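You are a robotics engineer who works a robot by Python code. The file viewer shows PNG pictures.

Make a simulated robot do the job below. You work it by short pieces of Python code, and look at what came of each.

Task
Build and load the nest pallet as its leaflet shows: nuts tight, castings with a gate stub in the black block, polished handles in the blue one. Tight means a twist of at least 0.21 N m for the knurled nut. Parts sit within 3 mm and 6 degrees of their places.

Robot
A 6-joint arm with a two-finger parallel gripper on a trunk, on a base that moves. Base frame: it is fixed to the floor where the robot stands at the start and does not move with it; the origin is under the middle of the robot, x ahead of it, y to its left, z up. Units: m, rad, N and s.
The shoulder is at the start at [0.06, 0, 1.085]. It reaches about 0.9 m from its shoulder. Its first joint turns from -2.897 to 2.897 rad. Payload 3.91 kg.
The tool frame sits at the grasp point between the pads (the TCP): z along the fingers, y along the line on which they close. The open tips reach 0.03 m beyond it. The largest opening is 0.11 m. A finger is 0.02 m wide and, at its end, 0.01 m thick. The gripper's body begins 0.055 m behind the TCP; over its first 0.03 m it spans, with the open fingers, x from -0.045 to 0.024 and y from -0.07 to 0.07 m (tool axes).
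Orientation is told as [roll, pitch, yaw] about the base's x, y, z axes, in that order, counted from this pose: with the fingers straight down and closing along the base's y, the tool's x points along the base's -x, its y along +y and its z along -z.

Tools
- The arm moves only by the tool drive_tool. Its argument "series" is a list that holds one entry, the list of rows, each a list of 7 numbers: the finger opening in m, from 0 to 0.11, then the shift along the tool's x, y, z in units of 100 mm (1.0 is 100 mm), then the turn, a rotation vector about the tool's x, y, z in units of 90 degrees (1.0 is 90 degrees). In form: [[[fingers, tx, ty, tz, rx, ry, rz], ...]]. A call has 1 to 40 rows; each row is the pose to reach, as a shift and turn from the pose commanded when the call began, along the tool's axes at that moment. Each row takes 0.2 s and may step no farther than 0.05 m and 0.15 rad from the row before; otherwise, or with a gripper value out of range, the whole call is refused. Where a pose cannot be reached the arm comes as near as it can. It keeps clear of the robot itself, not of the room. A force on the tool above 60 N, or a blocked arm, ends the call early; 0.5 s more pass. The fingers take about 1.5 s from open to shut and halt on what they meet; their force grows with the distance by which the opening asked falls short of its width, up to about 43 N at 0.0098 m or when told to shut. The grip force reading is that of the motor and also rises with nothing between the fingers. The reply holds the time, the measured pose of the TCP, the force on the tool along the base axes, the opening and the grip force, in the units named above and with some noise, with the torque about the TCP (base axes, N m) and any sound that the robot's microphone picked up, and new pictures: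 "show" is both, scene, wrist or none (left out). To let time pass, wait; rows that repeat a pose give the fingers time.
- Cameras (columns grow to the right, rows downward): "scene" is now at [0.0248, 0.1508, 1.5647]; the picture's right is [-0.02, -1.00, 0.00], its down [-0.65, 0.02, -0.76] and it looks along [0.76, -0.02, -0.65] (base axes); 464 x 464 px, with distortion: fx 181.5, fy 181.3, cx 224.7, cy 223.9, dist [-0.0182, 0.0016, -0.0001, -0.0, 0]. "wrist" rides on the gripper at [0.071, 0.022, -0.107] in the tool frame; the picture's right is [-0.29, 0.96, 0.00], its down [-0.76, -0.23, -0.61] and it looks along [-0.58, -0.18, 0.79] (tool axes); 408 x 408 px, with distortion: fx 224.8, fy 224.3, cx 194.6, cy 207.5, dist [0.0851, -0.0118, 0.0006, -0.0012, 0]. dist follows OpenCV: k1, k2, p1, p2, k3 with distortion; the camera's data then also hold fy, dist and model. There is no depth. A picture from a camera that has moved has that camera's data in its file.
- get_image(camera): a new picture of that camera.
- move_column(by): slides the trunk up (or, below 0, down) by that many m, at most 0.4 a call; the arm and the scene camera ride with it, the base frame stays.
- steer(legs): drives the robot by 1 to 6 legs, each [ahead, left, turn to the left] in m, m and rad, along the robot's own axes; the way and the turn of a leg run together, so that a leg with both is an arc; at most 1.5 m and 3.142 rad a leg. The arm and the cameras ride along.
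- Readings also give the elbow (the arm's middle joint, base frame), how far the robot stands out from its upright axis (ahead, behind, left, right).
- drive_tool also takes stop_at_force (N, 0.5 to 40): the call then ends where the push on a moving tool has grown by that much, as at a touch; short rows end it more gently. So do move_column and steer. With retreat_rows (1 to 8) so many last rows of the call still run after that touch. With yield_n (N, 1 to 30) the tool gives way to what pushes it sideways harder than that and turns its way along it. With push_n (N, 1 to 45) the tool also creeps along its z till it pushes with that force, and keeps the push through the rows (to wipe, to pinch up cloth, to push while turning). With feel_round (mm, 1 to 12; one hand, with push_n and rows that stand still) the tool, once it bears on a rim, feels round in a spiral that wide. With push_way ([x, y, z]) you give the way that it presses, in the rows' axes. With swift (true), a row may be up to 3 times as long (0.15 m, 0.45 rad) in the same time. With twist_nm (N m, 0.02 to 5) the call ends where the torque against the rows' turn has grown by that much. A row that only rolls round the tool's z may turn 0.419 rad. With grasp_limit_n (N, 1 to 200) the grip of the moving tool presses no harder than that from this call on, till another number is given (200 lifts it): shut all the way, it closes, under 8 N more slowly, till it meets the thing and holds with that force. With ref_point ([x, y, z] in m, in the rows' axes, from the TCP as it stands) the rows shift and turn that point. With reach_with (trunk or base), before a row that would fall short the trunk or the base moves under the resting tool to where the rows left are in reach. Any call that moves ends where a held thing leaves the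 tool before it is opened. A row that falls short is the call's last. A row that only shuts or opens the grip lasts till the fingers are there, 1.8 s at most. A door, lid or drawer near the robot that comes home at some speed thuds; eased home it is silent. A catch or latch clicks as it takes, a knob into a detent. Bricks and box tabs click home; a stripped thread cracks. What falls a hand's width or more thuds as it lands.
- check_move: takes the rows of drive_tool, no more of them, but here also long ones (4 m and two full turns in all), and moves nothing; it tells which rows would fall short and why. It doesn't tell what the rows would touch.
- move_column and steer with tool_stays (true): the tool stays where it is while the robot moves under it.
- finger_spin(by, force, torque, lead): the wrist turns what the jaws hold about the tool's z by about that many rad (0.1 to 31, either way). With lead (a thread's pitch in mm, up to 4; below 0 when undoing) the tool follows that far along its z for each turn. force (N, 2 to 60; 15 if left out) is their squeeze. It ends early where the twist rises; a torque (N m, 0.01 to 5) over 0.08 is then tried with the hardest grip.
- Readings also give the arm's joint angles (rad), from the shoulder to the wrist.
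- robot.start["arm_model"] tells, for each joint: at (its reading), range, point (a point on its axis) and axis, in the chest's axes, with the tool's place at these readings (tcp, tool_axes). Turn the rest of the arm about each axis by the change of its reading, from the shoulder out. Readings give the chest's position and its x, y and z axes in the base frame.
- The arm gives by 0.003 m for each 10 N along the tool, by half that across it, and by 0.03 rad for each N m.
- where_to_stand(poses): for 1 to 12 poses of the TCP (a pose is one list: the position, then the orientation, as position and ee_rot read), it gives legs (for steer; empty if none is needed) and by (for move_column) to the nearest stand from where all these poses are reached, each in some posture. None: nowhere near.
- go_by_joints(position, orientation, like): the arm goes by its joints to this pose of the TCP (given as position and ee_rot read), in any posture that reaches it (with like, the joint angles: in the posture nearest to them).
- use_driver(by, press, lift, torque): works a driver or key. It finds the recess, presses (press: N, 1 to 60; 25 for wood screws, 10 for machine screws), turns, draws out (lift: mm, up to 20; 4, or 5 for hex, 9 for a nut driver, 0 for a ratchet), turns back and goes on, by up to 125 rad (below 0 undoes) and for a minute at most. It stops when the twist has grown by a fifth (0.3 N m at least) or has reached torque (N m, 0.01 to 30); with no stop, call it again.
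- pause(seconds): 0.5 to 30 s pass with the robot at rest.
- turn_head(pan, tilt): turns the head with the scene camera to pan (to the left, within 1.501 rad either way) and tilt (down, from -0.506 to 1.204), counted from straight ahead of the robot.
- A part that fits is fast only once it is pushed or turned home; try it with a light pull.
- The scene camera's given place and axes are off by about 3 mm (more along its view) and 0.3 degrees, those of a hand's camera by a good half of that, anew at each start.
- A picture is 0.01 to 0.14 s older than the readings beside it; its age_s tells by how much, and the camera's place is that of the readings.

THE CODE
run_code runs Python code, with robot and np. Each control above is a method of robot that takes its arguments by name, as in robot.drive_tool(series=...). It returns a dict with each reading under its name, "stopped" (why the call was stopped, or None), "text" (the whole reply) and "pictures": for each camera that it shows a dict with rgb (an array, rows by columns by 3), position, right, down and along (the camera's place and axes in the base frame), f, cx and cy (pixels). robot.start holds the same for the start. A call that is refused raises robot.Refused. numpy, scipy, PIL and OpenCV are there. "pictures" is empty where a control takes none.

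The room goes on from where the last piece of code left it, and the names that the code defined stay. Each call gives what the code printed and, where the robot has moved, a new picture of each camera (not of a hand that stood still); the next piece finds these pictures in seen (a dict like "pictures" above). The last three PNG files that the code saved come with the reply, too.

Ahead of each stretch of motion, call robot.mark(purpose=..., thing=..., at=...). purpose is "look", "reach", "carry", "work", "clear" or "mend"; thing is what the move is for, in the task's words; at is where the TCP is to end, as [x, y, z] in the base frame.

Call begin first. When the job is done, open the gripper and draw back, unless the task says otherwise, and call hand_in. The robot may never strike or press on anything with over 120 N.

Request:
begin()

```text
The code runs in /workdir/runs/start0.
time_s: 0.0
position: [0.292, -0.2703, 1.2049]
ee_rot: [0.0, 0.002, -0.001]
ft_force: [-0.3, 0.2, 0.0]
torque: [0.0, -0.02, 0.02]
grip_width: 0.1098
gripper_force: 0.0
joint angles: [0.86, 0.14, 0.0, 1.464, 0.0, 1.538, -0.86]
elbow: [0.0731, -0.0165, 1.4479]
trunk travel left (down, up): [-0.525, 0.065]
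robot x, y, heading: [-0.0002, 0.0041, -0.003]
stands out: [0.346, 0.296, 0.296, 0.34]
chest position: [0.0001, -0.0004, 1.085]
chest axes: [[1.0, 0.0, -0.0001], [0.0, 1.0, 0.0], [0.0001, 0.0, 1.0]]
head pan, tilt: [-0.024, 0.709]
at 0 s; pictures: scene, wrist
```

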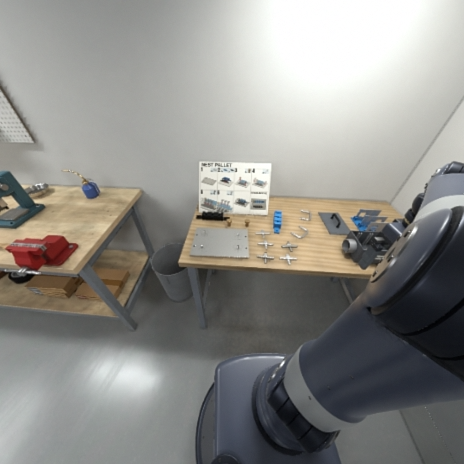

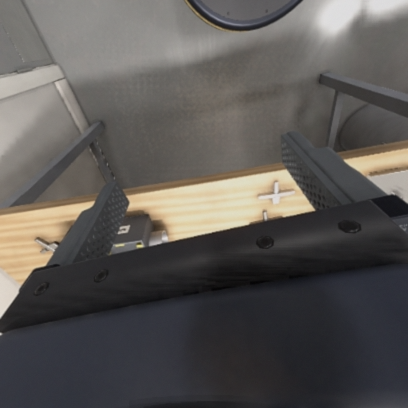

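```python
import numpy as np, cv2
from PIL import Image
s=robot.start
print(s.keys())
for k,v in s.items():
    if k not in('pictures',): print(k,v)
p=s['pictures']['scene']
print({k:v for k,v in p.items() if k!='rgb'})
print({k:v for k,v in s['pictures']['wrist'].items() if k!='rgb'})
def crop(rgb,x0,y0,x1,y1,sc,name):
    im=Image.fromarray(rgb[y0:y1,x0:x1]).resize(((x1-x0)*sc,(y1-y0)*sc),Image.LANCZOS); im.save(name)
crop(p['rgb'],170,150,410,290,5,'a.png')
```

```text
dict_keys(['stopped', 'text', 'time_s', 'position', 'ee_rot', 'ft_force', 'torque', 'grip_width', 'gripper_force', 'joint angles', 'elbow', 'trunk travel left (down, up)', 'robot x, y, heading', 'stands out', 'chest position', 'chest axes', 'head pan, tilt', 'pictures', 'arm_model'])
stopped None
text time_s: 0.0
position: [0.292, -0.2703, 1.2049]
ee_rot: [0.0, 0.002, -0.001]
ft_force: [-0.3, 0.2, 0.0]
torque: [0.0, -0.02, 0.02]
grip_width: 0.1098
gripper_force: 0.0
joint angles: [0.86, 0.14, 0.0, 1.464, 0.0, 1.538, -0.86]
elbow: [0.0731, -0.0165, 1.4479]
trunk travel left (down, up): [-0.525, 0.065]
robot x, y, heading: [-0.0002, 0.0041, -0.003]
stands out: [0.346, 0.296, 0.296, 0.34]
chest position: [0.0001, -0.0004, 1.085]
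chest axes: [[1.0, 0.0, -0.0001], [0.0, 1.0, 0.0], [0.0001, 0.0, 1.0]]
head pan, tilt: [-0.024, 0.709]
time_s 0.0
position [0.292, -0.2703, 1.2049]
ee_rot [0.0, 0.002, -0.001]
ft_force [-0.3, 0.2, 0.0]
torque [0.0, -0.02, 0.02]
grip_width 0.1098
gripper_force 0.0
joint angles [0.86, 0.14, 0.0, 1.464, 0.0, 1.538, -0.86]
elbow [0.0731, -0.0165, 1.4479]
trunk travel left (down, up) [-0.525, 0.065]
robot x, y, heading [-0.0002, 0.0041, -0.003]
stands out [0.346, 0.296, 0.296, 0.34]
chest position [0.0001, -0.0004, 1.085]
chest axes [[1.0, 0.0, -0.0001], [0.0, 1.0, 0.0], [0.0001, 0.0, 1.0]]
head pan, tilt [-0.024, 0.709]
arm_model {'at': [0.86097, 0.13945, 0.0, 1.46363, 0.0, 1.53851, -0.86097], 'range': [[-2.86234, 2.86234], [-1.46608, 2.05949], [0.0, 0.0], [0.03491, 2.6529], [-2.86234, 2.86234], [-2.00713, 2.00713], [-3.00197, 3.00197]], 'point': [[0.0599, 0.0, -0.1655], [0.0599, 0.0, 0.0002], [0.0698, -0.0115, 0.1083], [0.0735, -0.0159, 0.3648], [0.1429, -0.0966, 0.3314], [0.2917, -0.2698, 0.324], [0.2917, -0.2698, 0.254]], 'axis': [[0.0001, 0.0, -1.0], [0.7585, 0.6517, 0.0001], [0.0, 0.0, 0.0], [0.7585, 0.6517, 0.0001], [0.6514, -0.7581, -0.0322], [0.7585, 0.6517, 0.0], [0.0001, -0.0001, -1.0]], 'slides': [False, False, False, False, False, False, False], 'tcp': [0.2917, -0.2698, 0.119], 'tool_axes': [[-1.0, -0.0001, -0.0001], [-0.0001, 1.0, -0.0001], [0.0001, -0.0001, -1.0]]}
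{'position': array([0.0248, 0.1508, 1.5647]), 'right': array([-0.0245, -0.9997,  0.    ]), 'down': array([-0.6505,  0.0159, -0.7594]), 'along': array([ 0.7591, -0.0186, -0.6507]), 'f': 181.5, 'cx': 224.7, 'cy': 223.9, 'fy': 181.3, 'dist': array([-0.0182,  0.0016, -0.0001, -0.    ,  0.    ]), 'model': 'radial', 'age_s': 0.028}
{'position': array([ 0.222 , -0.2492,  1.3098]), 'right': array([ 0.2906,  0.9568, -0.001 ]), 'down': array([ 0.7602, -0.2303,  0.6076]), 'along': array([ 0.5811, -0.1773, -0.7943]), 'f': 224.8, 'cx': 194.6, 'cy': 207.5, 'fy': 224.3, 'dist': array([ 0.0851, -0.0118,  0.0006, -0.0012,  0.    ]), 'model': 'radial', 'age_s': 0.041}
at 0 s; pictures: a.png
```

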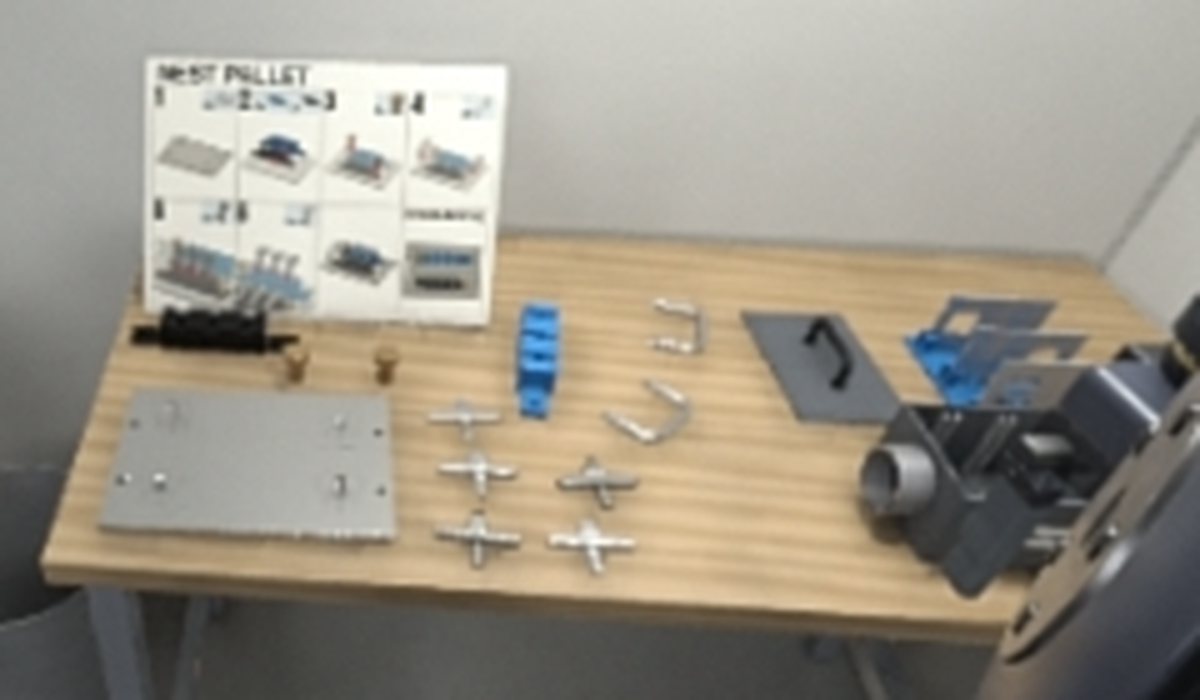

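```python
from scipy.spatial.transform import Rotation as Rot
def K(p): return np.array([[p['f'],0,p['cx']],[0,p['fy'],p['cy']],[0,0,1.]])
def Rc(p): return np.array([p['right'],p['down'],p['along']],float)
def ray(p,u,v):
    x=cv2.undistortPoints(np.array([[[u,v]]],float),K(p),np.array(p['dist'],float))[0,0]
    d=Rc(p).T@np.array([x[0],x[1],1]); return d/np.linalg.norm(d)
def onz(p,u,v,z):
    d=ray(p,u,v); o=np.array(p['position']); return o+d*(z-o[2])/d[2]
def proj(p,X):
    X=np.atleast_2d(np.array(X,float)); c=(X-np.array(p['position']))@Rc(p).T
    uv,_=cv2.projectPoints(c,np.zeros(3),np.zeros(3),K(p),np.array(p['dist'],float)); return uv[:,0]
def tri(obs):
    A=np.zeros((3,3));b=np.zeros(3)
    for p,u,v in obs:
        d=ray(p,u,v);M=np.eye(3)-np.outer(d,d);A+=M;b+=M@np.array(p['position'])
    X=np.linalg.solve(A,b)
    return X,[np.round(proj(p,X)[0]-[u,v],1) for p,u,v in obs]
p0=p; w0=s['pictures']['wrist']
print('foot',onz(p,204,328,0))
for z in (0.7,0.75,0.8,0.85,0.9):
    print(z,onz(p,178.5,262,z),onz(p,370,276,z),onz(p,388,201,z),onz(p,220,243,z))
crop(p['rgb'],140,130,464,400,3,'a.png')
crop(w0['rgb'],0,0,408,408,2,'b.png')
```

```text
foot [0.5792097 0.3020546 0.       ]
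0.7 [0.69508705 0.40652522 0.7       ] [ 0.57017923 -0.6670593   0.7       ] [ 1.30599579 -1.30707669  0.7       ] [0.84271591 0.1614136  0.7       ]
0.75 [0.65632869 0.39173828 0.75      ] [ 0.53864348 -0.6197678   0.75      ] [ 1.23191254 -1.22277712  0.75      ] [0.79542113 0.16079988 0.75      ]
0.8 [0.61757033 0.37695135 0.8       ] [ 0.50710773 -0.57247629  0.8       ] [ 1.15782928 -1.13847756  0.8       ] [0.74812635 0.16018617 0.8       ]
0.85 [0.57881198 0.36216442 0.85      ] [ 0.47557198 -0.52518479  0.85      ] [ 1.08374603 -1.05417799  0.85      ] [0.70083157 0.15957245 0.85      ]
0.9 [0.54005362 0.34737749 0.9       ] [ 0.44403624 -0.47789328  0.9       ] [ 1.00966278 -0.96987842  0.9       ] [0.65353679 0.15895874 0.9       ]
at 0 s; pictures: a.png, b.png
```

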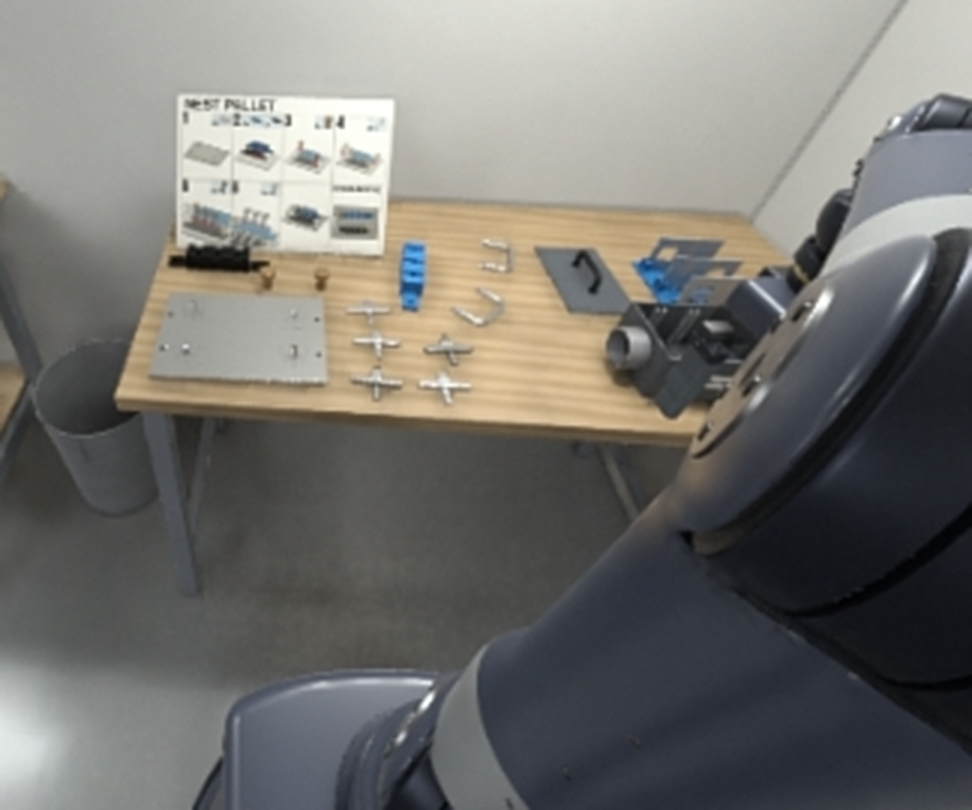

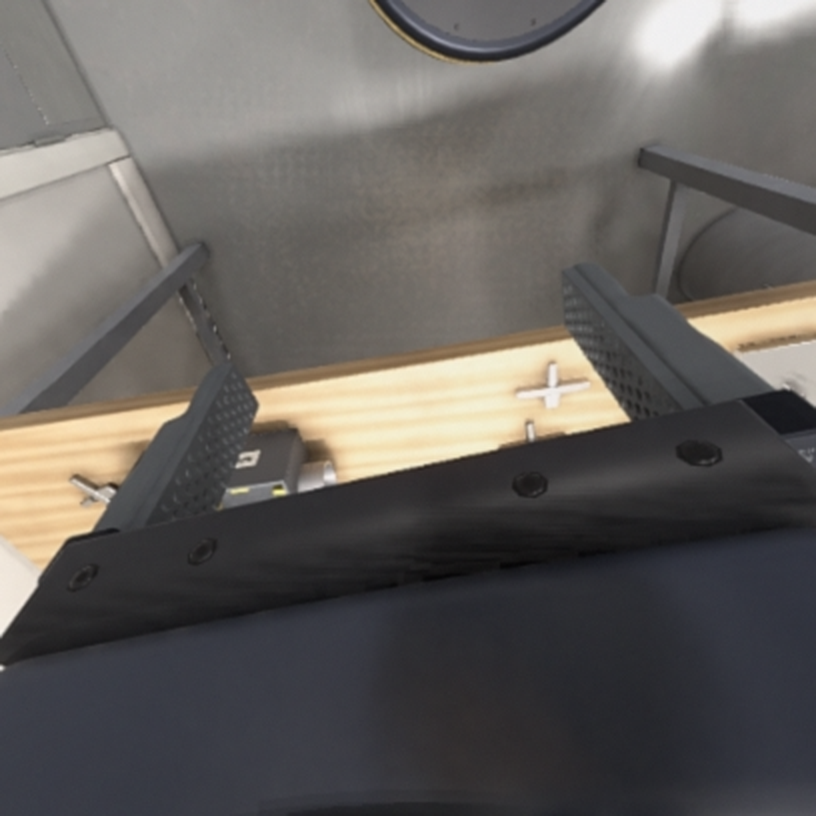

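```python
X,e=tri([(p0,288.0,258.2),(w0,275.7,194.6)]);print(X,e)
z=X[2]-0.01
for n,(u,v) in dict(tabL=(178.5,262),plFL=(190.3,255.3),plFR=(249,257.5),plBR=(247.5,228.5),plBL=(196.5,227.5),leafL=(198.5,212),leafR=(267.5,214.5),blue=(277,224),nut1=(229,225),nut2=(247,226),black=(212,219),U1=(306,215),U2=(300,233),thing=(345,247)).items():
    print(n,onz(p0,u,v,z).round(3))
```

```text
[ 0.55245304 -0.15847617  0.88934589] [array([0.1, 0.9]), array([0.5, 1.7])]
tabL [0.556 0.353 0.879]
plFL [0.595 0.303 0.879]
plFR [0.575 0.021 0.879]
plBR [0.781 0.004 0.879]
plBL [0.797 0.292 0.879]
leafL [0.943 0.293 0.879]
leafR [ 0.907 -0.136  0.879]
blue [ 0.816 -0.172  0.879]
nut1 [0.814 0.107 0.879]
nut2 [0.803 0.004 0.879]
black [0.871 0.206 0.879]
U1 [ 0.897 -0.373  0.879]
U2 [ 0.737 -0.281  0.879]
thing [ 0.629 -0.476  0.879]
at 0 s; pictures: none, as the robot has not moved
```

```python
robot.mark(purpose="reach",thing="work place at the nest pallet",at=[0.53,-0.31,1.205])
r=robot.steer(legs=[[0.24,-0.045,0]])
print(r['text'])
p1=r['pictures']['scene']
Image.fromarray(p1['rgb']).resize((1392,1392),Image.LANCZOS).save('a.png')
```

```text
time_s: 1.8
position: [0.5313, -0.3139, 1.2053]
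ee_rot: [0.0, 0.002, -0.001]
ft_force: [-0.1, -0.2, 0.1]
torque: [0.02, -0.01, -0.04]
grip_width: 0.1098
gripper_force: 0.0
joint angles: [0.862, 0.14, 0.0, 1.464, 0.0, 1.539, -0.86]
elbow: [0.3105, -0.0608, 1.4504]
trunk travel left (down, up): [-0.525, 0.065]
robot x, y, heading: [0.2367, -0.0432, -0.001]
stands out: [0.345, 0.296, 0.296, 0.34]
chest position: [0.2389, -0.044, 1.0848]
chest axes: [[1.0, 0.0001, 0.0004], [-0.0001, 1.0, -0.0001], [-0.0004, 0.0001, 1.0]]
head pan, tilt: [-0.024, 0.709]
at 2 s; pictures: scene, wrist, a.png
```

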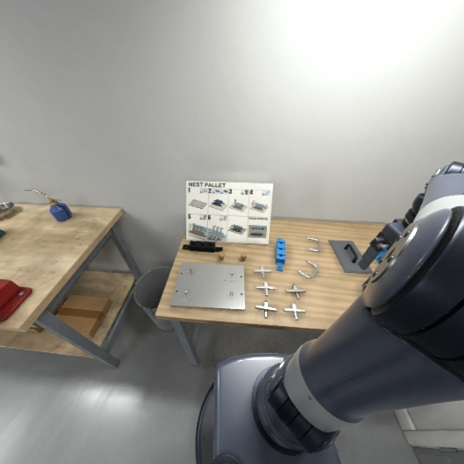

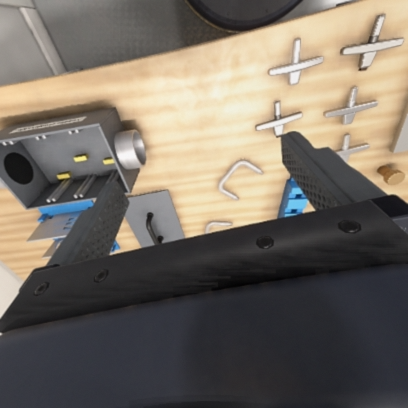

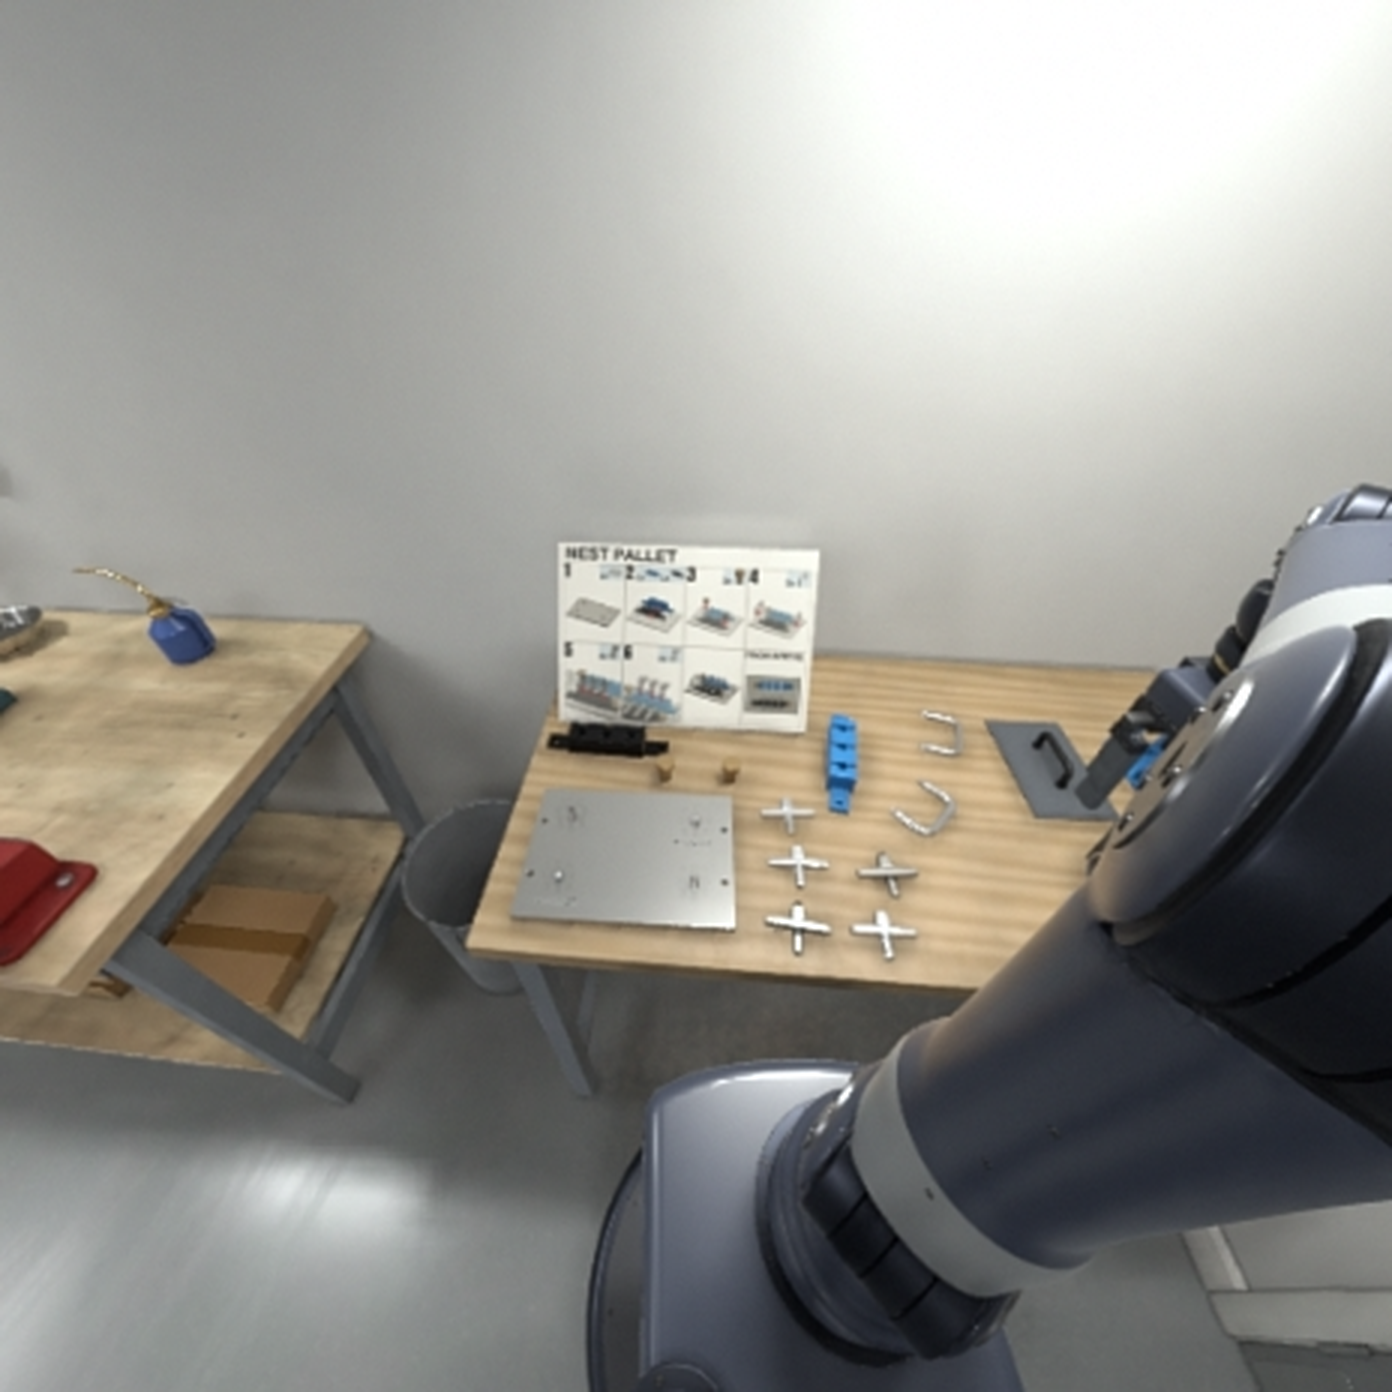

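```python
def snap(cam,n=4):
    ps=[robot.get_image(camera=cam)['pictures'][cam] for _ in range(n)]
    q=dict(ps[-1]); q['rgb']=np.clip(np.mean([a['rgb'].astype(float) for a in ps],0)+.5,0,255).astype(np.uint8)
    for k in('position','right','down','along'): q[k]=np.mean([a[k] for a in ps],0)
    return q
p1=snap('scene',6); w1=snap('wrist',6)
print({k:v for k,v in p1.items() if k!='rgb'})
crop(p1['rgb'],160,170,330,330,7,'a.png')
crop(w1['rgb'],200,0,408,240,5,'b.png')
crop(p1['rgb'],182,176,278,248,12,'c.png')
```

```text
{'position': array([0.2633, 0.1061, 1.5647]), 'right': array([-2.440e-02, -9.997e-01,  1.000e-04]), 'down': array([-0.6501,  0.0158, -0.7597]), 'along': array([ 0.7594, -0.0186, -0.6503]), 'f': 181.5, 'cx': 224.7, 'cy': 223.9, 'fy': 181.3, 'dist': array([-0.0182,  0.0016, -0.0001, -0.    ,  0.    ]), 'model': 'radial', 'age_s': 0.035}
at 2 s; pictures: a.png, b.png, c.png
```

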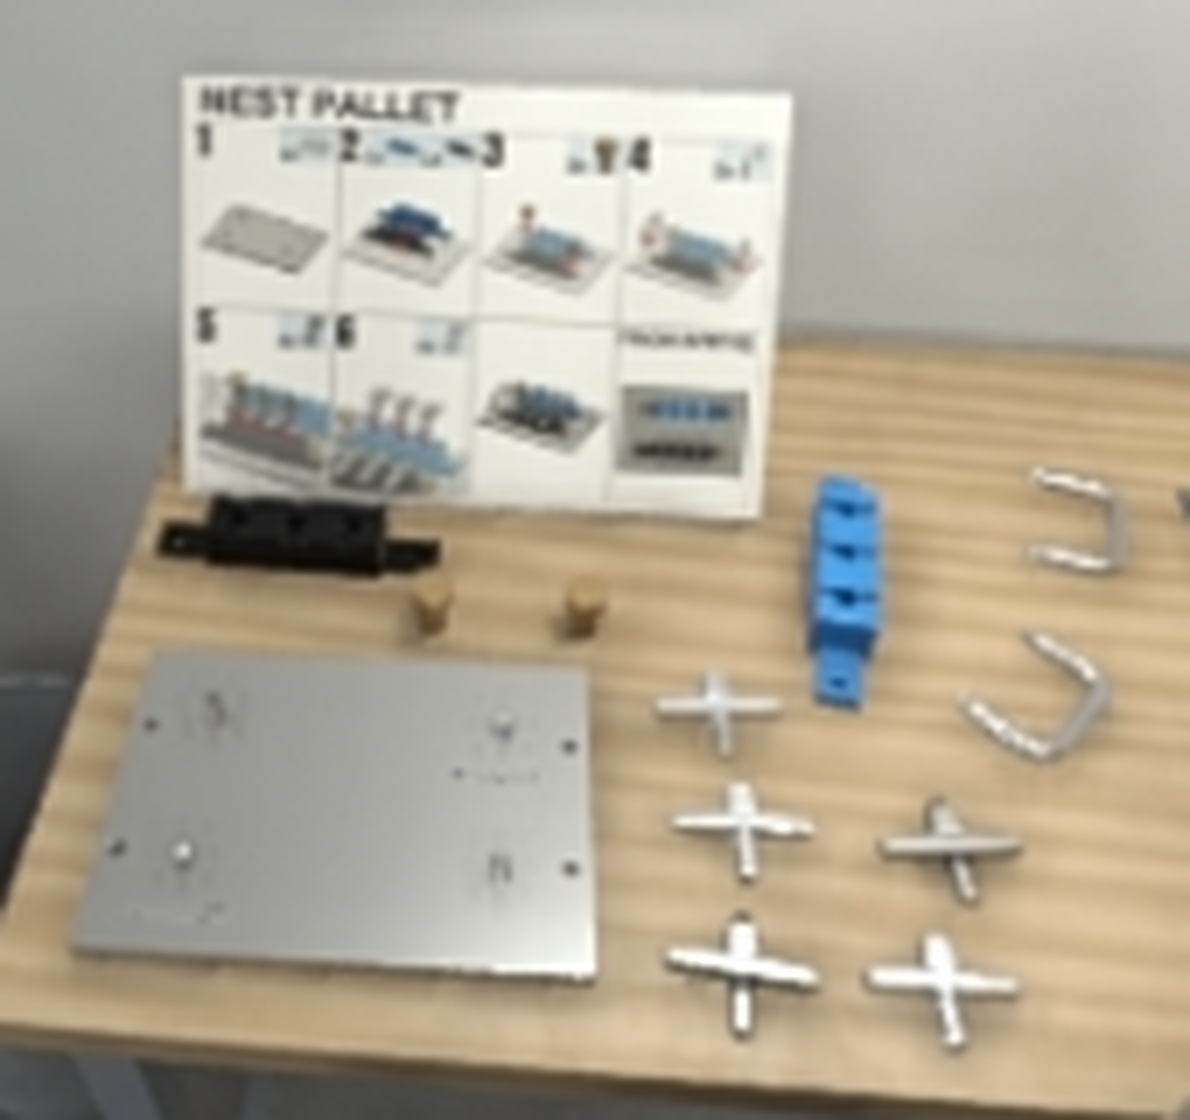

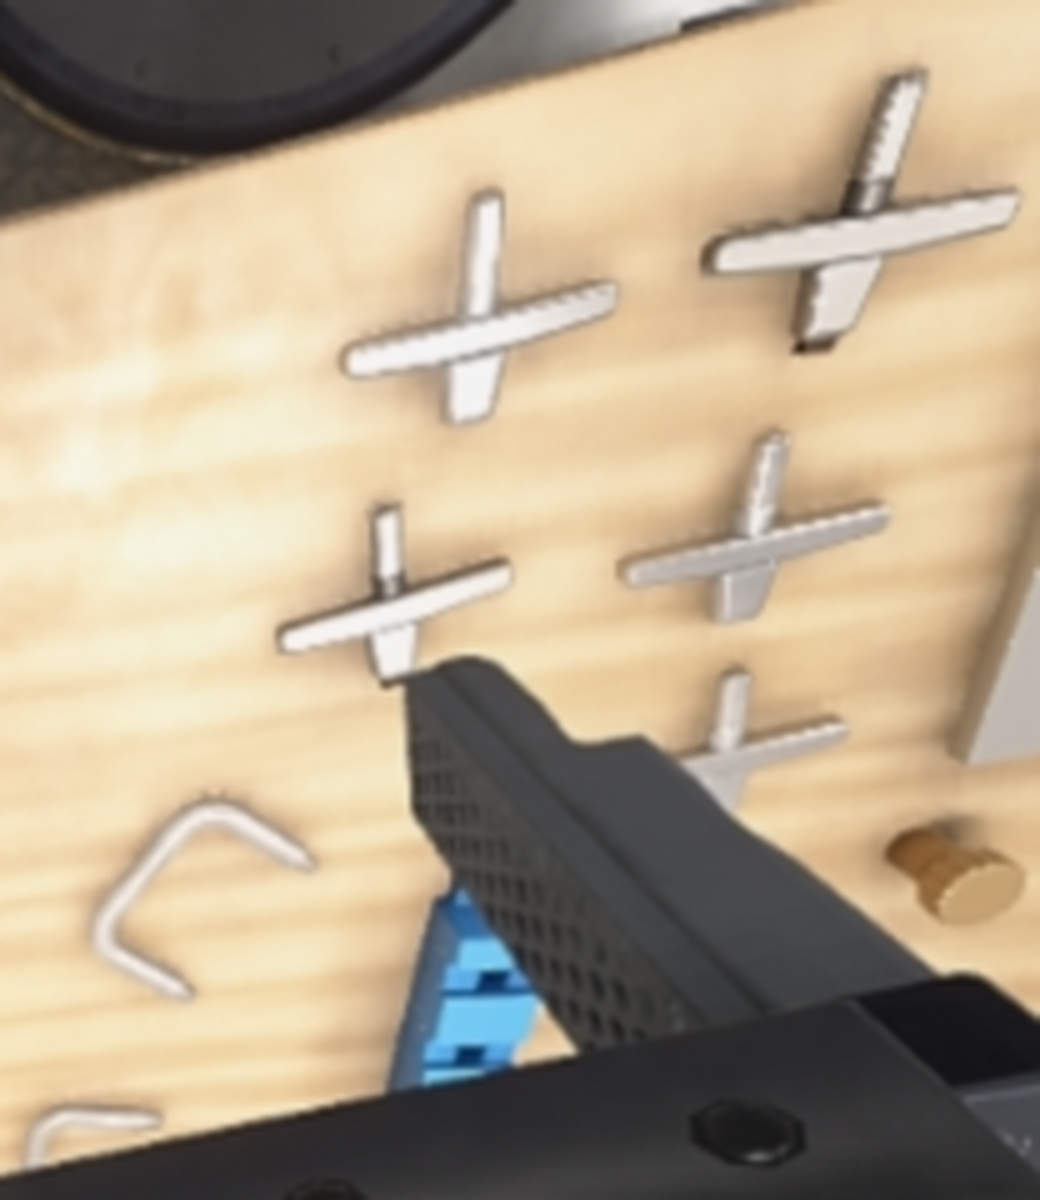

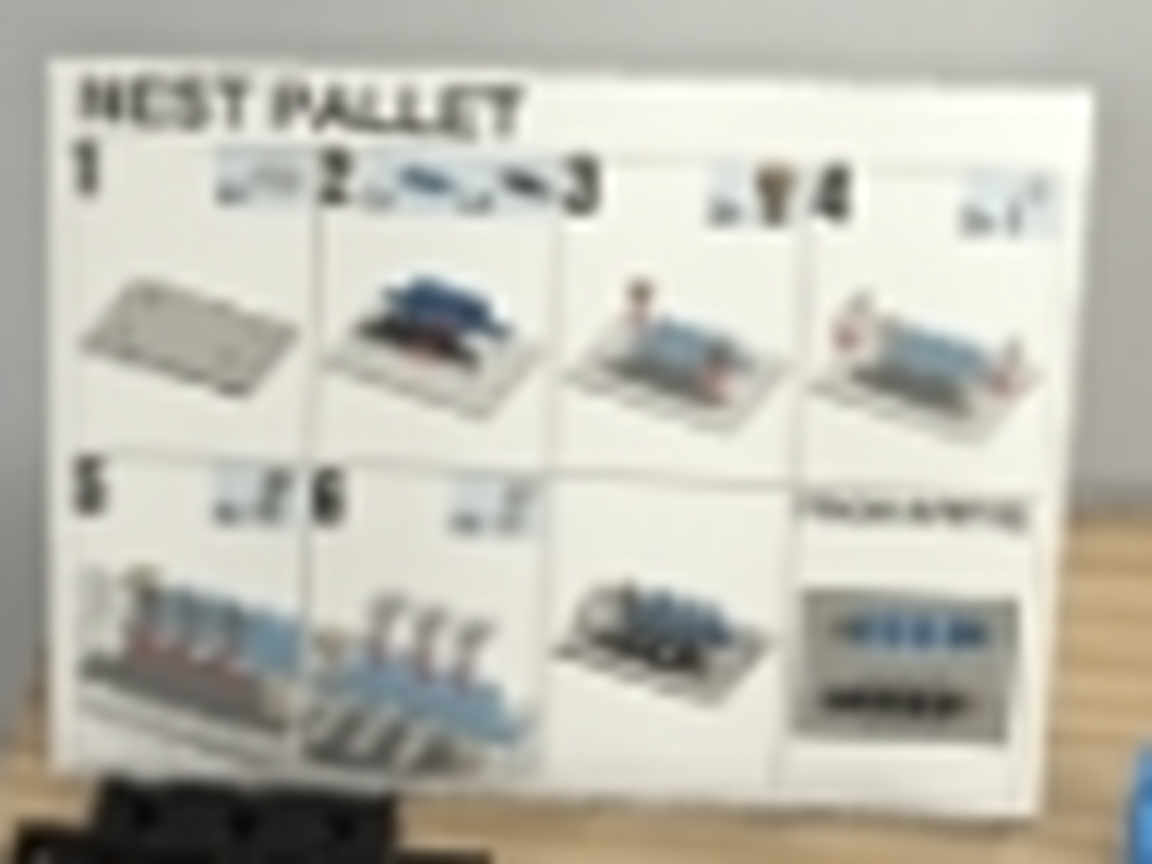

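```python
def c7(x,y): return (160+(x+.5)/7-.5,170+(y+.5)/7-.5)
def c5(x,y): return (170+(x+.5)/5-.5,150+(y+.5)/5-.5)
def cw(x,y): return (200+(x+.5)/5-.5,(y+.5)/5-.5)
for n,a,b in [('TL',(147,58),(183,76)),('TR',(508,66),(793,94)),('BR',(489,325),(759,519)),('BL',(143,311),(185,493)),('plFL',(102,524),(75,942)),('plFR',(395,536),(596,970)),('plBR',(389,395),(587,670)),('plBL',(133,389),(152,652))]:
    print(n,tri([(p0,*c5(*a)),(p1,*c7(*b))]))
for n,a,b in [('c1',(942,982),(480,337)),('c2',(742,966),(860,235)),('c3',(948,846),(395,608)),('c4',(742,824),(755,546)),('nut',(586,597),(977,885)),('plBR',(587,670),(968,765)),('Utip',(966,703),(313,863)),('Utip2',(1030,635),(190,993))]:
    print(n,tri([(p1,*c7(*a)),(w1,*cw(*b))]))
print(onz(w0,46,245,0.885))
crop(w0['rgb'],0,180,130,300,8,'a.png')
```

```text
TL (array([1.071889  , 0.27548262, 1.15400425]), [array([0., 0.]), array([-0., -0.])])
TR (array([ 1.02586838, -0.13812363,  1.15921081]), [array([-0.,  0.]), array([ 0., -0.])])
BR (array([ 0.88728715, -0.12813686,  0.89407671]), [array([-0.1,  0. ]), array([0.1, 0. ])])
BL (array([0.92309397, 0.29040708, 0.89537567]), [array([0.2, 0.1]), array([-0.3, -0.1])])
plFL (array([0.58556224, 0.30140972, 0.89746513]), [array([-0.1, -0. ]), array([0.1, 0. ])])
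plFR (array([0.56457973, 0.02552002, 0.89708674]), [array([0.1, 0. ]), array([-0.1, -0. ])])
plBR (array([0.74610204, 0.01161847, 0.91060987]), [array([-0.1, -0. ]), array([0.1, 0. ])])
plBL (array([0.77532585, 0.28963295, 0.89923524]), [array([-0.,  0.]), array([0., 0.])])
c1 (array([ 0.55191171, -0.1571058 ,  0.89291751]), [array([0.4, 0.8]), array([0.7, 1.8])])
c2 (array([ 0.56249484, -0.05377901,  0.89232872]), [array([0.4, 1.1]), array([0.8, 2.7])])
c3 (array([ 0.62830964, -0.18521284,  0.89066721]), [array([0.4, 1. ]), array([0.8, 2.1])])
c4 (array([ 0.64510181, -0.06955947,  0.89117685]), [array([0.3, 1. ]), array([0.7, 2.2])])
nut (array([0.79348361, 0.00829906, 0.91692054]), [array([0. , 1.1]), array([0.6, 2.3])])
plBR (array([0.75223075, 0.01021114, 0.89545913]), [array([0.1, 1. ]), array([0.6, 2.1])])
Utip (array([ 0.7217574 , -0.2248694 ,  0.89414916]), [array([0.2, 1. ]), array([0.6, 1.9])])
Utip2 (array([ 0.77450062, -0.28536219,  0.89197123]), [array([0.2, 1. ]), array([0.5, 1.9])])
[ 0.53845637 -0.75242203  0.885     ]
at 2 s; pictures: a.png
```

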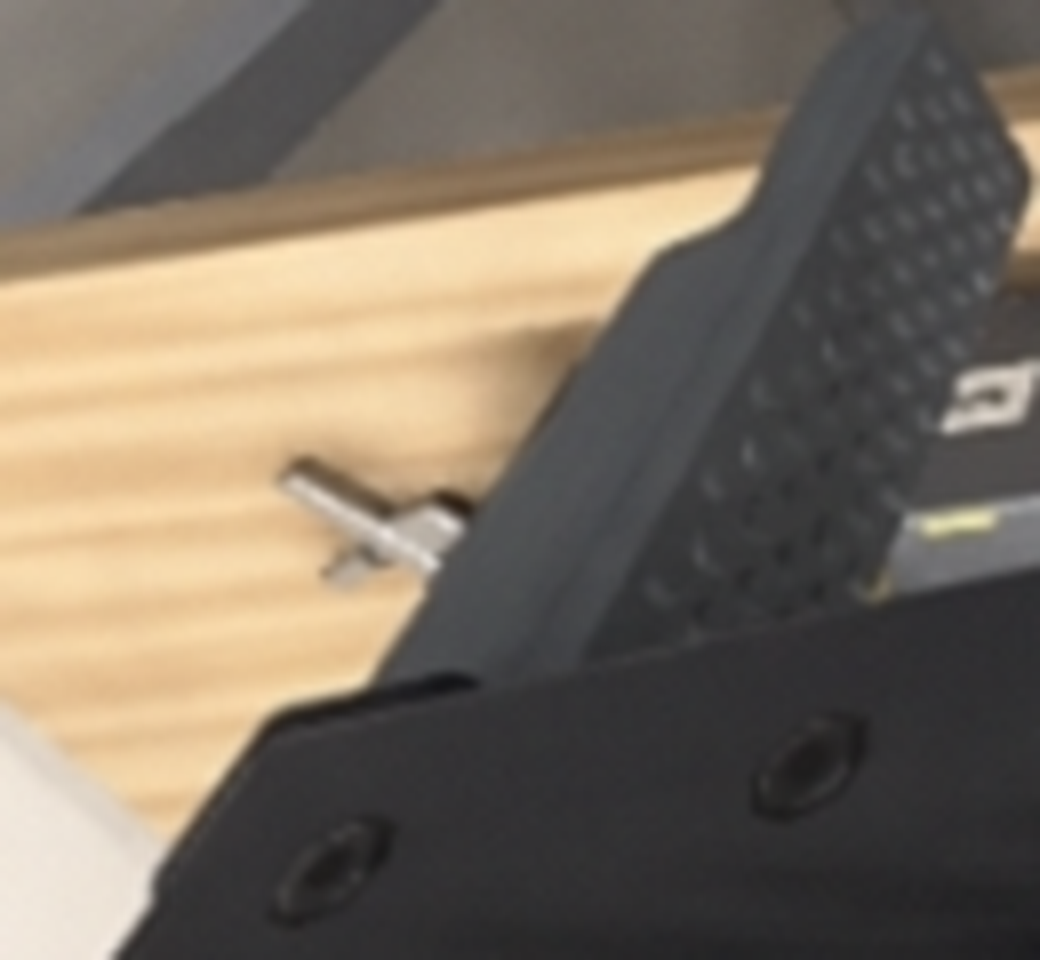

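```python
from scipy.spatial.transform import Slerp
R0=np.diag([-1.,1,-1])
def R_of(e): return Rot.from_euler('xyz',e).as_matrix()@R0
def e_of(R): return Rot.from_matrix(R@R0.T).as_euler('xyz')
def Rz(a): return Rot.from_euler('z',a,degrees=True).as_matrix()
def Rax(ax,a): ax=np.array(ax,float); return Rot.from_rotvec(ax/np.linalg.norm(ax)*np.radians(a)).as_matrix()
def down(yaw): return Rz(yaw)@R0
def meas(n=6):
    rs=[robot.get_image(camera='wrist') for _ in range(n)]
    return rs
rs=meas(3); print(rs[0]['text']); print(rs[0].keys())
for a in rs: print({k:v for k,v in a['pictures']['wrist'].items() if k in('position','right','along')})
```

```text
taken
dict_keys(['stopped', 'text', 'taken', 'pictures'])
{'position': array([ 0.4592, -0.2939,  1.3112]), 'right': array([2.898e-01, 9.570e-01, 4.000e-04]), 'along': array([ 0.5815, -0.1759, -0.7943])}
{'position': array([ 0.4592, -0.2939,  1.3112]), 'right': array([2.898e-01, 9.570e-01, 4.000e-04]), 'along': array([ 0.5815, -0.1759, -0.7943])}
{'position': array([ 0.4592, -0.2939,  1.3112]), 'right': array([2.898e-01, 9.570e-01, 4.000e-04]), 'along': array([ 0.5815, -0.1759, -0.7943])}
at 2 s; pictures: none, as the robot has not moved
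```

```python
print({k:v for k,v in seen['wrist'].items() if k!='rgb'})
print(np.abs(rs[0]['pictures']['wrist']['rgb'].astype(int)-rs[1]['pictures']['wrist']['rgb']).mean())
print(r['position'],r['ee_rot'])
for w,pp,e in((w0,s['position'],s['ee_rot']),(w1,r['position'],r['ee_rot'])):
    R=R_of(e); print(R.T@(w['position']-np.array(pp)),(Rc(w)@R).round(4))
CAMP=np.array([0.071,0.022,-0.107]); CAMR=Rc(w1)@R0   # rows: right, down, along in tool axes
def cam_at(P,R):
    q=dict(w1); q['position']=P+R@CAMP; A=CAMR@R.T; q['right'],q['down'],q['along']=A; return q
BL=np.array([0.923,0.290,0.895]);BR=np.array([0.887,-0.128,0.894]);TL=np.array([1.070,0.276,1.155]);TR=BR+TL-BL
ex=(BR-BL)/np.linalg.norm(BR-BL); ey=(TL-BL); ey-=ex*(ex@ey); ey/=np.linalg.norm(ey); n=np.cross(ex,ey); print(ex,ey,n)
C=(BL+TR)/2
A=np.array([-ex,ey,-n]); print(np.linalg.det(A))
Rl=A.T@CAMR; d=0.25
cp=C+d*n+0.085*ey+0.008*ex; Pl=cp-Rl@CAMP
print(Pl,e_of(Rl),proj(cam_at(Pl,Rl),[BL,BR,TL,TR]).round())
```

```text
{'position': array([ 0.4592, -0.2939,  1.3112]), 'right': array([2.898e-01, 9.570e-01, 4.000e-04]), 'down': array([ 0.7601, -0.2305,  0.6075]), 'along': array([ 0.5815, -0.1759, -0.7943]), 'f': 224.8, 'cx': 194.6, 'cy': 207.5, 'fy': 224.3, 'dist': array([ 0.0851, -0.0118,  0.0006, -0.0012,  0.    ]), 'model': 'radial', 'age_s': 0.014}
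6.054171872997565
[0.5313, -0.3139, 1.2053] [0.0, 0.002, -0.001]
[ 0.07023072  0.02102999 -0.10475975] [[-2.896e-01  9.571e-01  4.000e-04]
 [-7.592e-01 -2.295e-01 -6.091e-01]
 [-5.829e-01 -1.767e-01  7.931e-01]]
[ 0.07233162  0.01992789 -0.10575555] [[-0.2888  0.9573 -0.001 ]
 [-0.7591 -0.2297 -0.609 ]
 [-0.5833 -0.1753  0.7931]]
[-0.08580651 -0.99630897 -0.00238351] [ 0.4918344  -0.04443922  0.86955395] [-0.86645032  0.0734411   0.4938322 ]
1.0000000000000002
[0.91279408 0.07080035 1.15239298] [-0.12032    -0.38385072  0.23104695] [[411. -25.]
 [ -6. -24.]
 [402. 269.]
 [  2. 269.]]
at 2 s; pictures: none, as the robot has not moved
```

```python
S=dict(P=np.array([0.5305,-0.3145,1.2045]),R=R0.copy(),g=0.11)   # commanded pose
LOG=[]
def rows_of(poses):
    out=[]
    for P,R,g in poses:
        t=S['R'].T@(np.array(P)-S['P'])*10; rv=Rot.from_matrix(S['R'].T@R).as_rotvec()/(np.pi/2)
        out.append([float(np.clip(g,0,0.11)),*map(float,t),*map(float,rv)])
    return out
def path(wps,v=0.04,w=0.125,blend=0.05,vend=None,nmin=2):
    """smooth rows through waypoints (P,R,g); corners rounded; eased at both ends"""
    W=[(S['P'],S['R'],S['g'])]+[(np.array(P,float),R,g) for P,R,g in wps]
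    L=[max(np.linalg.norm(b[0]-a[0]),Rot.from_matrix(a[1].T@b[1]).magnitude()*v/w,1e-5) for a,b in zip(W,W[1:])]
    def lerp(a,b,t): return (a[0]+(b[0]-a[0])*t, a[1]@Rot.from_rotvec(Rot.from_matrix(a[1].T@b[1]).as_rotvec()*t).as_matrix(), a[2]+(b[2]-a[2])*t)
    D=[W[0]]; cur=W[0]
    for i in range(1,len(W)):
        if i<len(W)-1:
            bl=blend[i-1] if hasattr(blend,'__len__') else blend
            a=lerp(W[i],W[i-1],min(bl/L[i-1],.5)); b=lerp(W[i],W[i+1],min(bl/L[i],.5))
            D+=[lerp(cur,a,t) for t in np.linspace(0,1,30)[1:]]
            D+=[lerp(lerp(a,W[i],t),lerp(W[i],b,t),t) for t in np.linspace(0,1,20)[1:]]; cur=b
        else: D+=[lerp(cur,W[i],t) for t in np.linspace(0,1,30)[1:]]
    ds=[max(np.linalg.norm(b[0]-a[0])/v,Rot.from_matrix(a[1].T@b[1]).magnitude()/w,1e-7) for a,b in zip(D,D[1:])]
    sc=np.r_[0,np.cumsum(ds)]; T=sc[-1]
    N=max(nmin,int(np.ceil(T)))
    while True:
        sp=np.minimum(1,np.minimum((np.arange(N)+1)/2.5,(N-np.arange(N))/3.0))
        if sp.sum()>=T: break
        N+=1
    out=[]
    for x in np.cumsum(sp)/sp.sum()*T:
        j=min(np.searchsorted(sc,x,'right')-1,len(D)-2); out.append(lerp(D[j],D[j+1],min(1,(x-sc[j])/(sc[j+1]-sc[j]))))
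    return out
def brief(r):
    print('t',r['time_s'],'stop',r['stopped'],'P',r['position'],'e',r['ee_rot'],'F',r['ft_force'],'T',r['torque'],'w',r['grip_width'],'gf',r['gripper_force'],'q',r['joint angles'])
    for l in r['text'].split('\n'):
        if l.split(':')[0] not in('time_s','position','ee_rot','ft_force','torque','grip_width','gripper_force','joint angles','elbow','trunk travel left (down, up)','robot x, y, heading','stands out','chest position','chest axes','head pan, tilt'): print('  >',l)
def run(poses,**kw):
    r=robot.drive_tool(series=[rows_of(poses)],**kw); LOG.append(r); brief(r)
    P,R,g=poses[-1]; S['g']=g
    if r['stopped'] or any(k in kw for k in('push_n','yield_n')):
        S['P']=np.array(r['position']); S['R']=R_of(r['ee_rot'])
    else:
        S['P']=np.array(P); S['R']=R
        print('  err mm',((np.array(r['position'])-P)*1000).round(1),'deg',np.degrees(Rot.from_matrix(R_of(r['ee_rot'])@R.T).as_rotvec()).round(2))
    return r
def check(poses):
    print(robot.check_move(series=[rows_of(poses)])['text'])
d=0.26; cp=C+d*n+0.074*ey+0.008*ex; Pl=cp-Rl@CAMP
print(Pl,proj(cam_at(Pl,Rl),[BL,BR,TL,TR]).round())
ps=path([(Pl,Rl,0.11)]); print(len(ps)); check(ps)
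```

```text
[0.8987194  0.07202359 1.1477662 ] [[401.  -3.]
 [  4.  -3.]
 [393. 276.]
 [ 10. 276.]]
16
every row is in reach
at 2 s; pictures: scene, wrist
```

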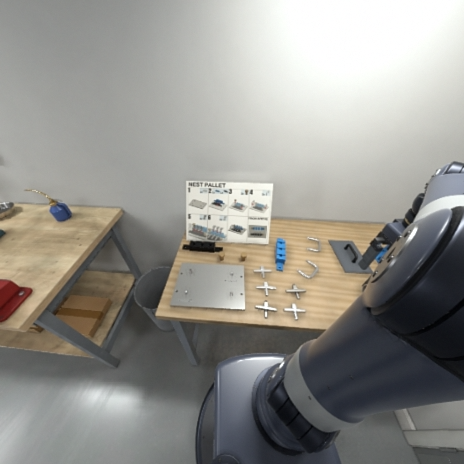

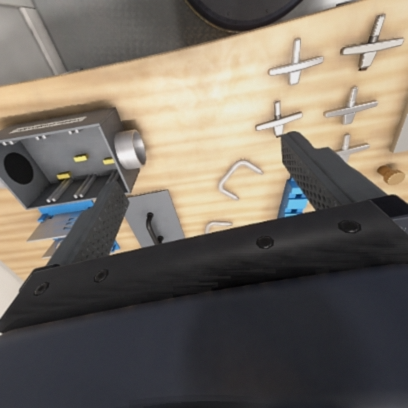

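```python
robot.mark(purpose="look",thing="leaflet",at=Pl.tolist())
r=run(ps)
w2=snap('wrist',10); p2=snap('scene',4)
print(w2['position'],cp)
def rectify(p,O,ex,ey,W,H,sc):
    xs,ys=np.meshgrid(np.arange(int(W*sc))/sc,H-np.arange(int(H*sc))/sc)
    X=O+xs[...,None]*ex+ys[...,None]*ey
    c=(X-np.array(p['position']))@Rc(p).T; x=c[...,0]/c[...,2]; y=c[...,1]/c[...,2]
    k1,k2,q1,q2,k3=p['dist']; r2=x*x+y*y; f=1+k1*r2+k2*r2**2+k3*r2**3
    u=p['f']*(x*f+2*q1*x*y+q2*(r2+2*x*x))+p['cx']; v=p['fy']*(y*f+q1*(r2+2*y*y)+2*q2*x*y)+p['cy']
    bad=(r2>3)|(c[...,2]<=0); u[bad]=-10
    return cv2.remap(p['rgb'],u.astype(np.float32),v.astype(np.float32),cv2.INTER_CUBIC)
im=w2['rgb'][::-1,::-1].copy()
crop(im,0,120,408,408,4,'a.png')
```

```text
t 6.0 stop None P [0.8989, 0.0718, 1.1472] e [-0.117, -0.382, 0.232] F [0.3, -1.2, -0.1] T [-0.01, -0.03, -0.02] w 0.1098 gf 0.0 q [-0.23, 0.663, 0.0, 0.979, -0.131, 1.121, 0.058]
  > joints allow a turn about the tool's z of: [2.967, -2.967]
  err mm [ 0.2 -0.2 -0.6] deg [0.15 0.14 0.13]
[0.7904 0.0792 1.2161] [0.78893221 0.08183571 1.2172243 ]
at 6 s; pictures: scene, wrist, a.png
```

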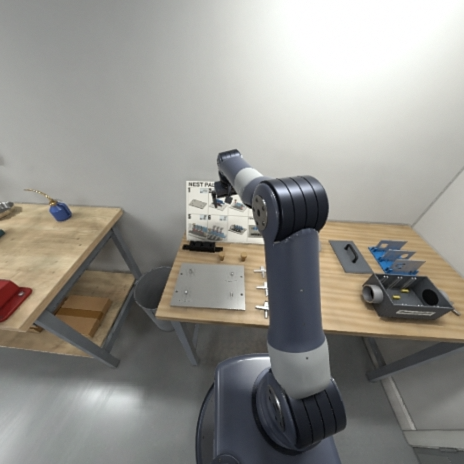

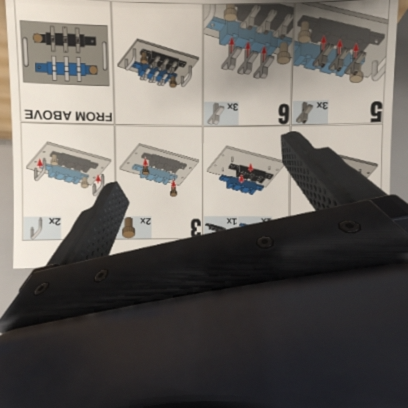

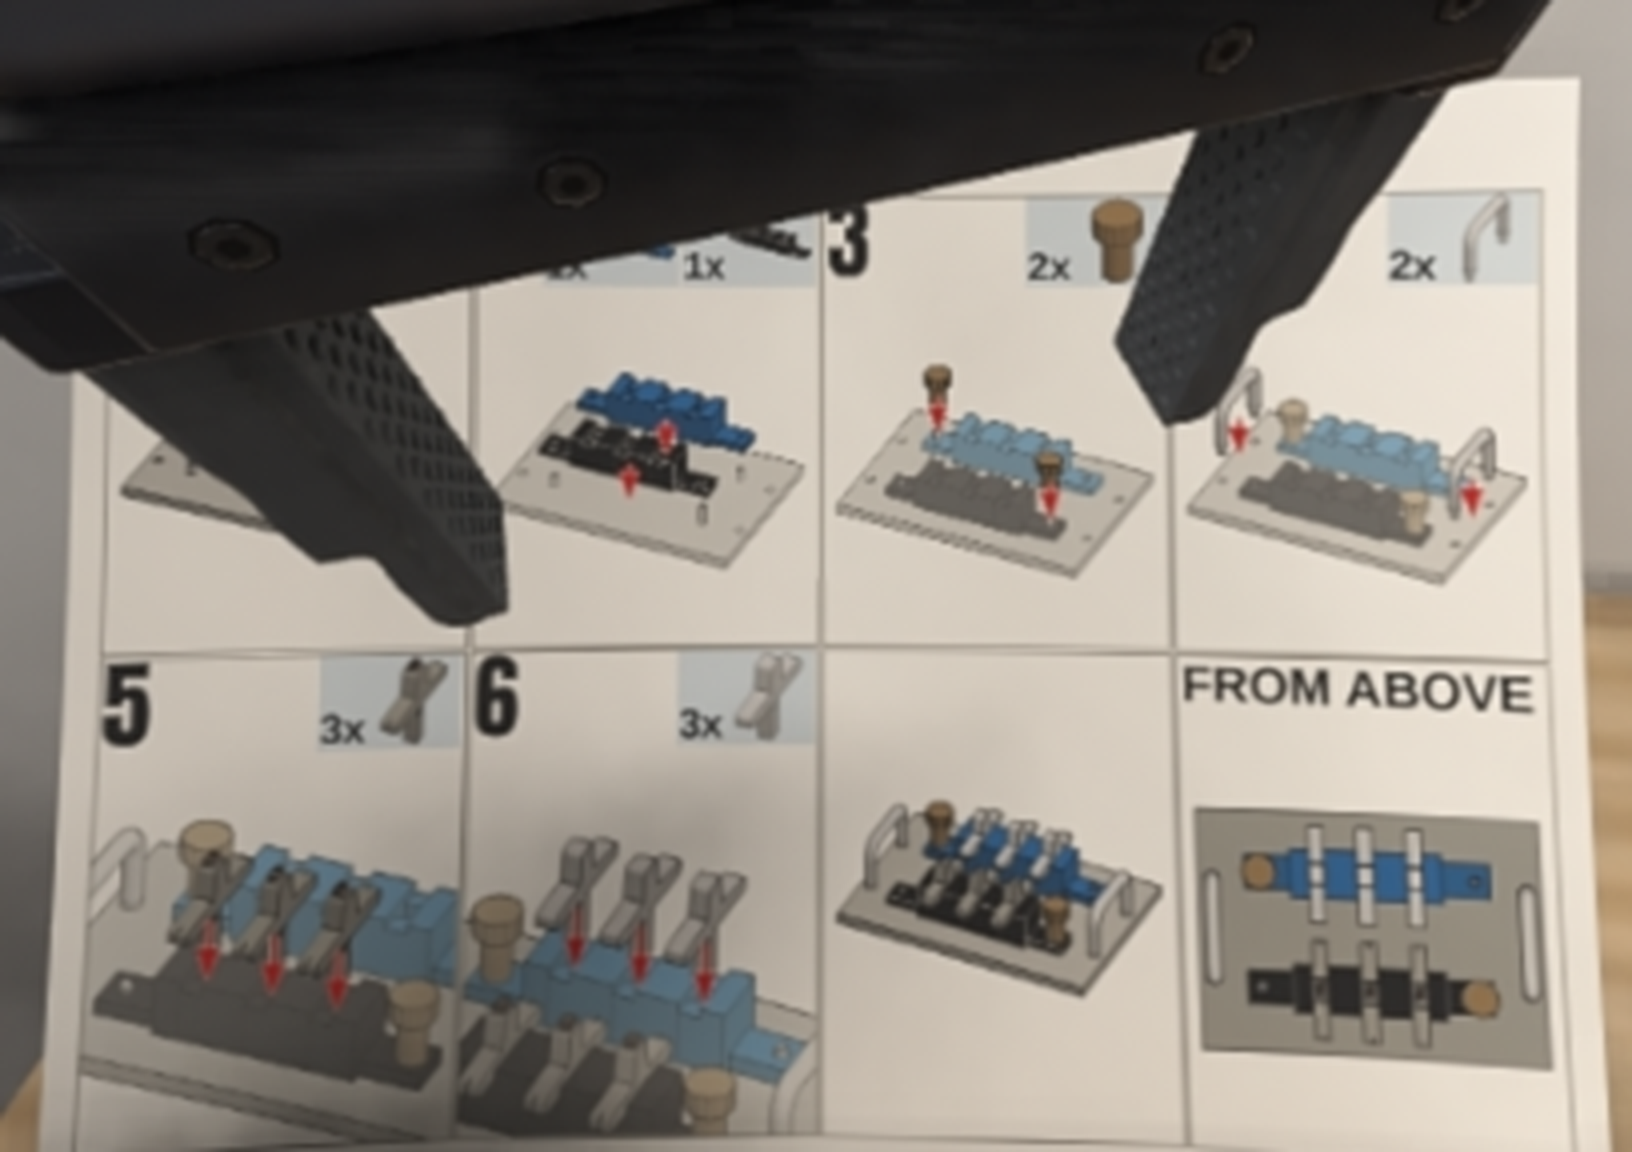

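```python
w2=snap('wrist',24); im=w2['rgb'][::-1,::-1].copy()
def enh(a,g=0.7): 
    a=a.astype(float); a=(a/a.max())**g*255; return a.astype(np.uint8)
def sharp(a,s=1.0,k=1.0):
    a=a.astype(np.float32); return np.clip(a+k*(a-cv2.GaussianBlur(a,(0,0),s)),0,255).astype(np.uint8)
im2=sharp(enh(im,0.75))
crop(im2,15,278,210,408,8,'a.png')
crop(im2,200,305,395,395,8,'b.png')
crop(im2,115,200,395,275,6,'c.png')
```

```text
at 6 s; pictures: a.png, b.png, c.png
```

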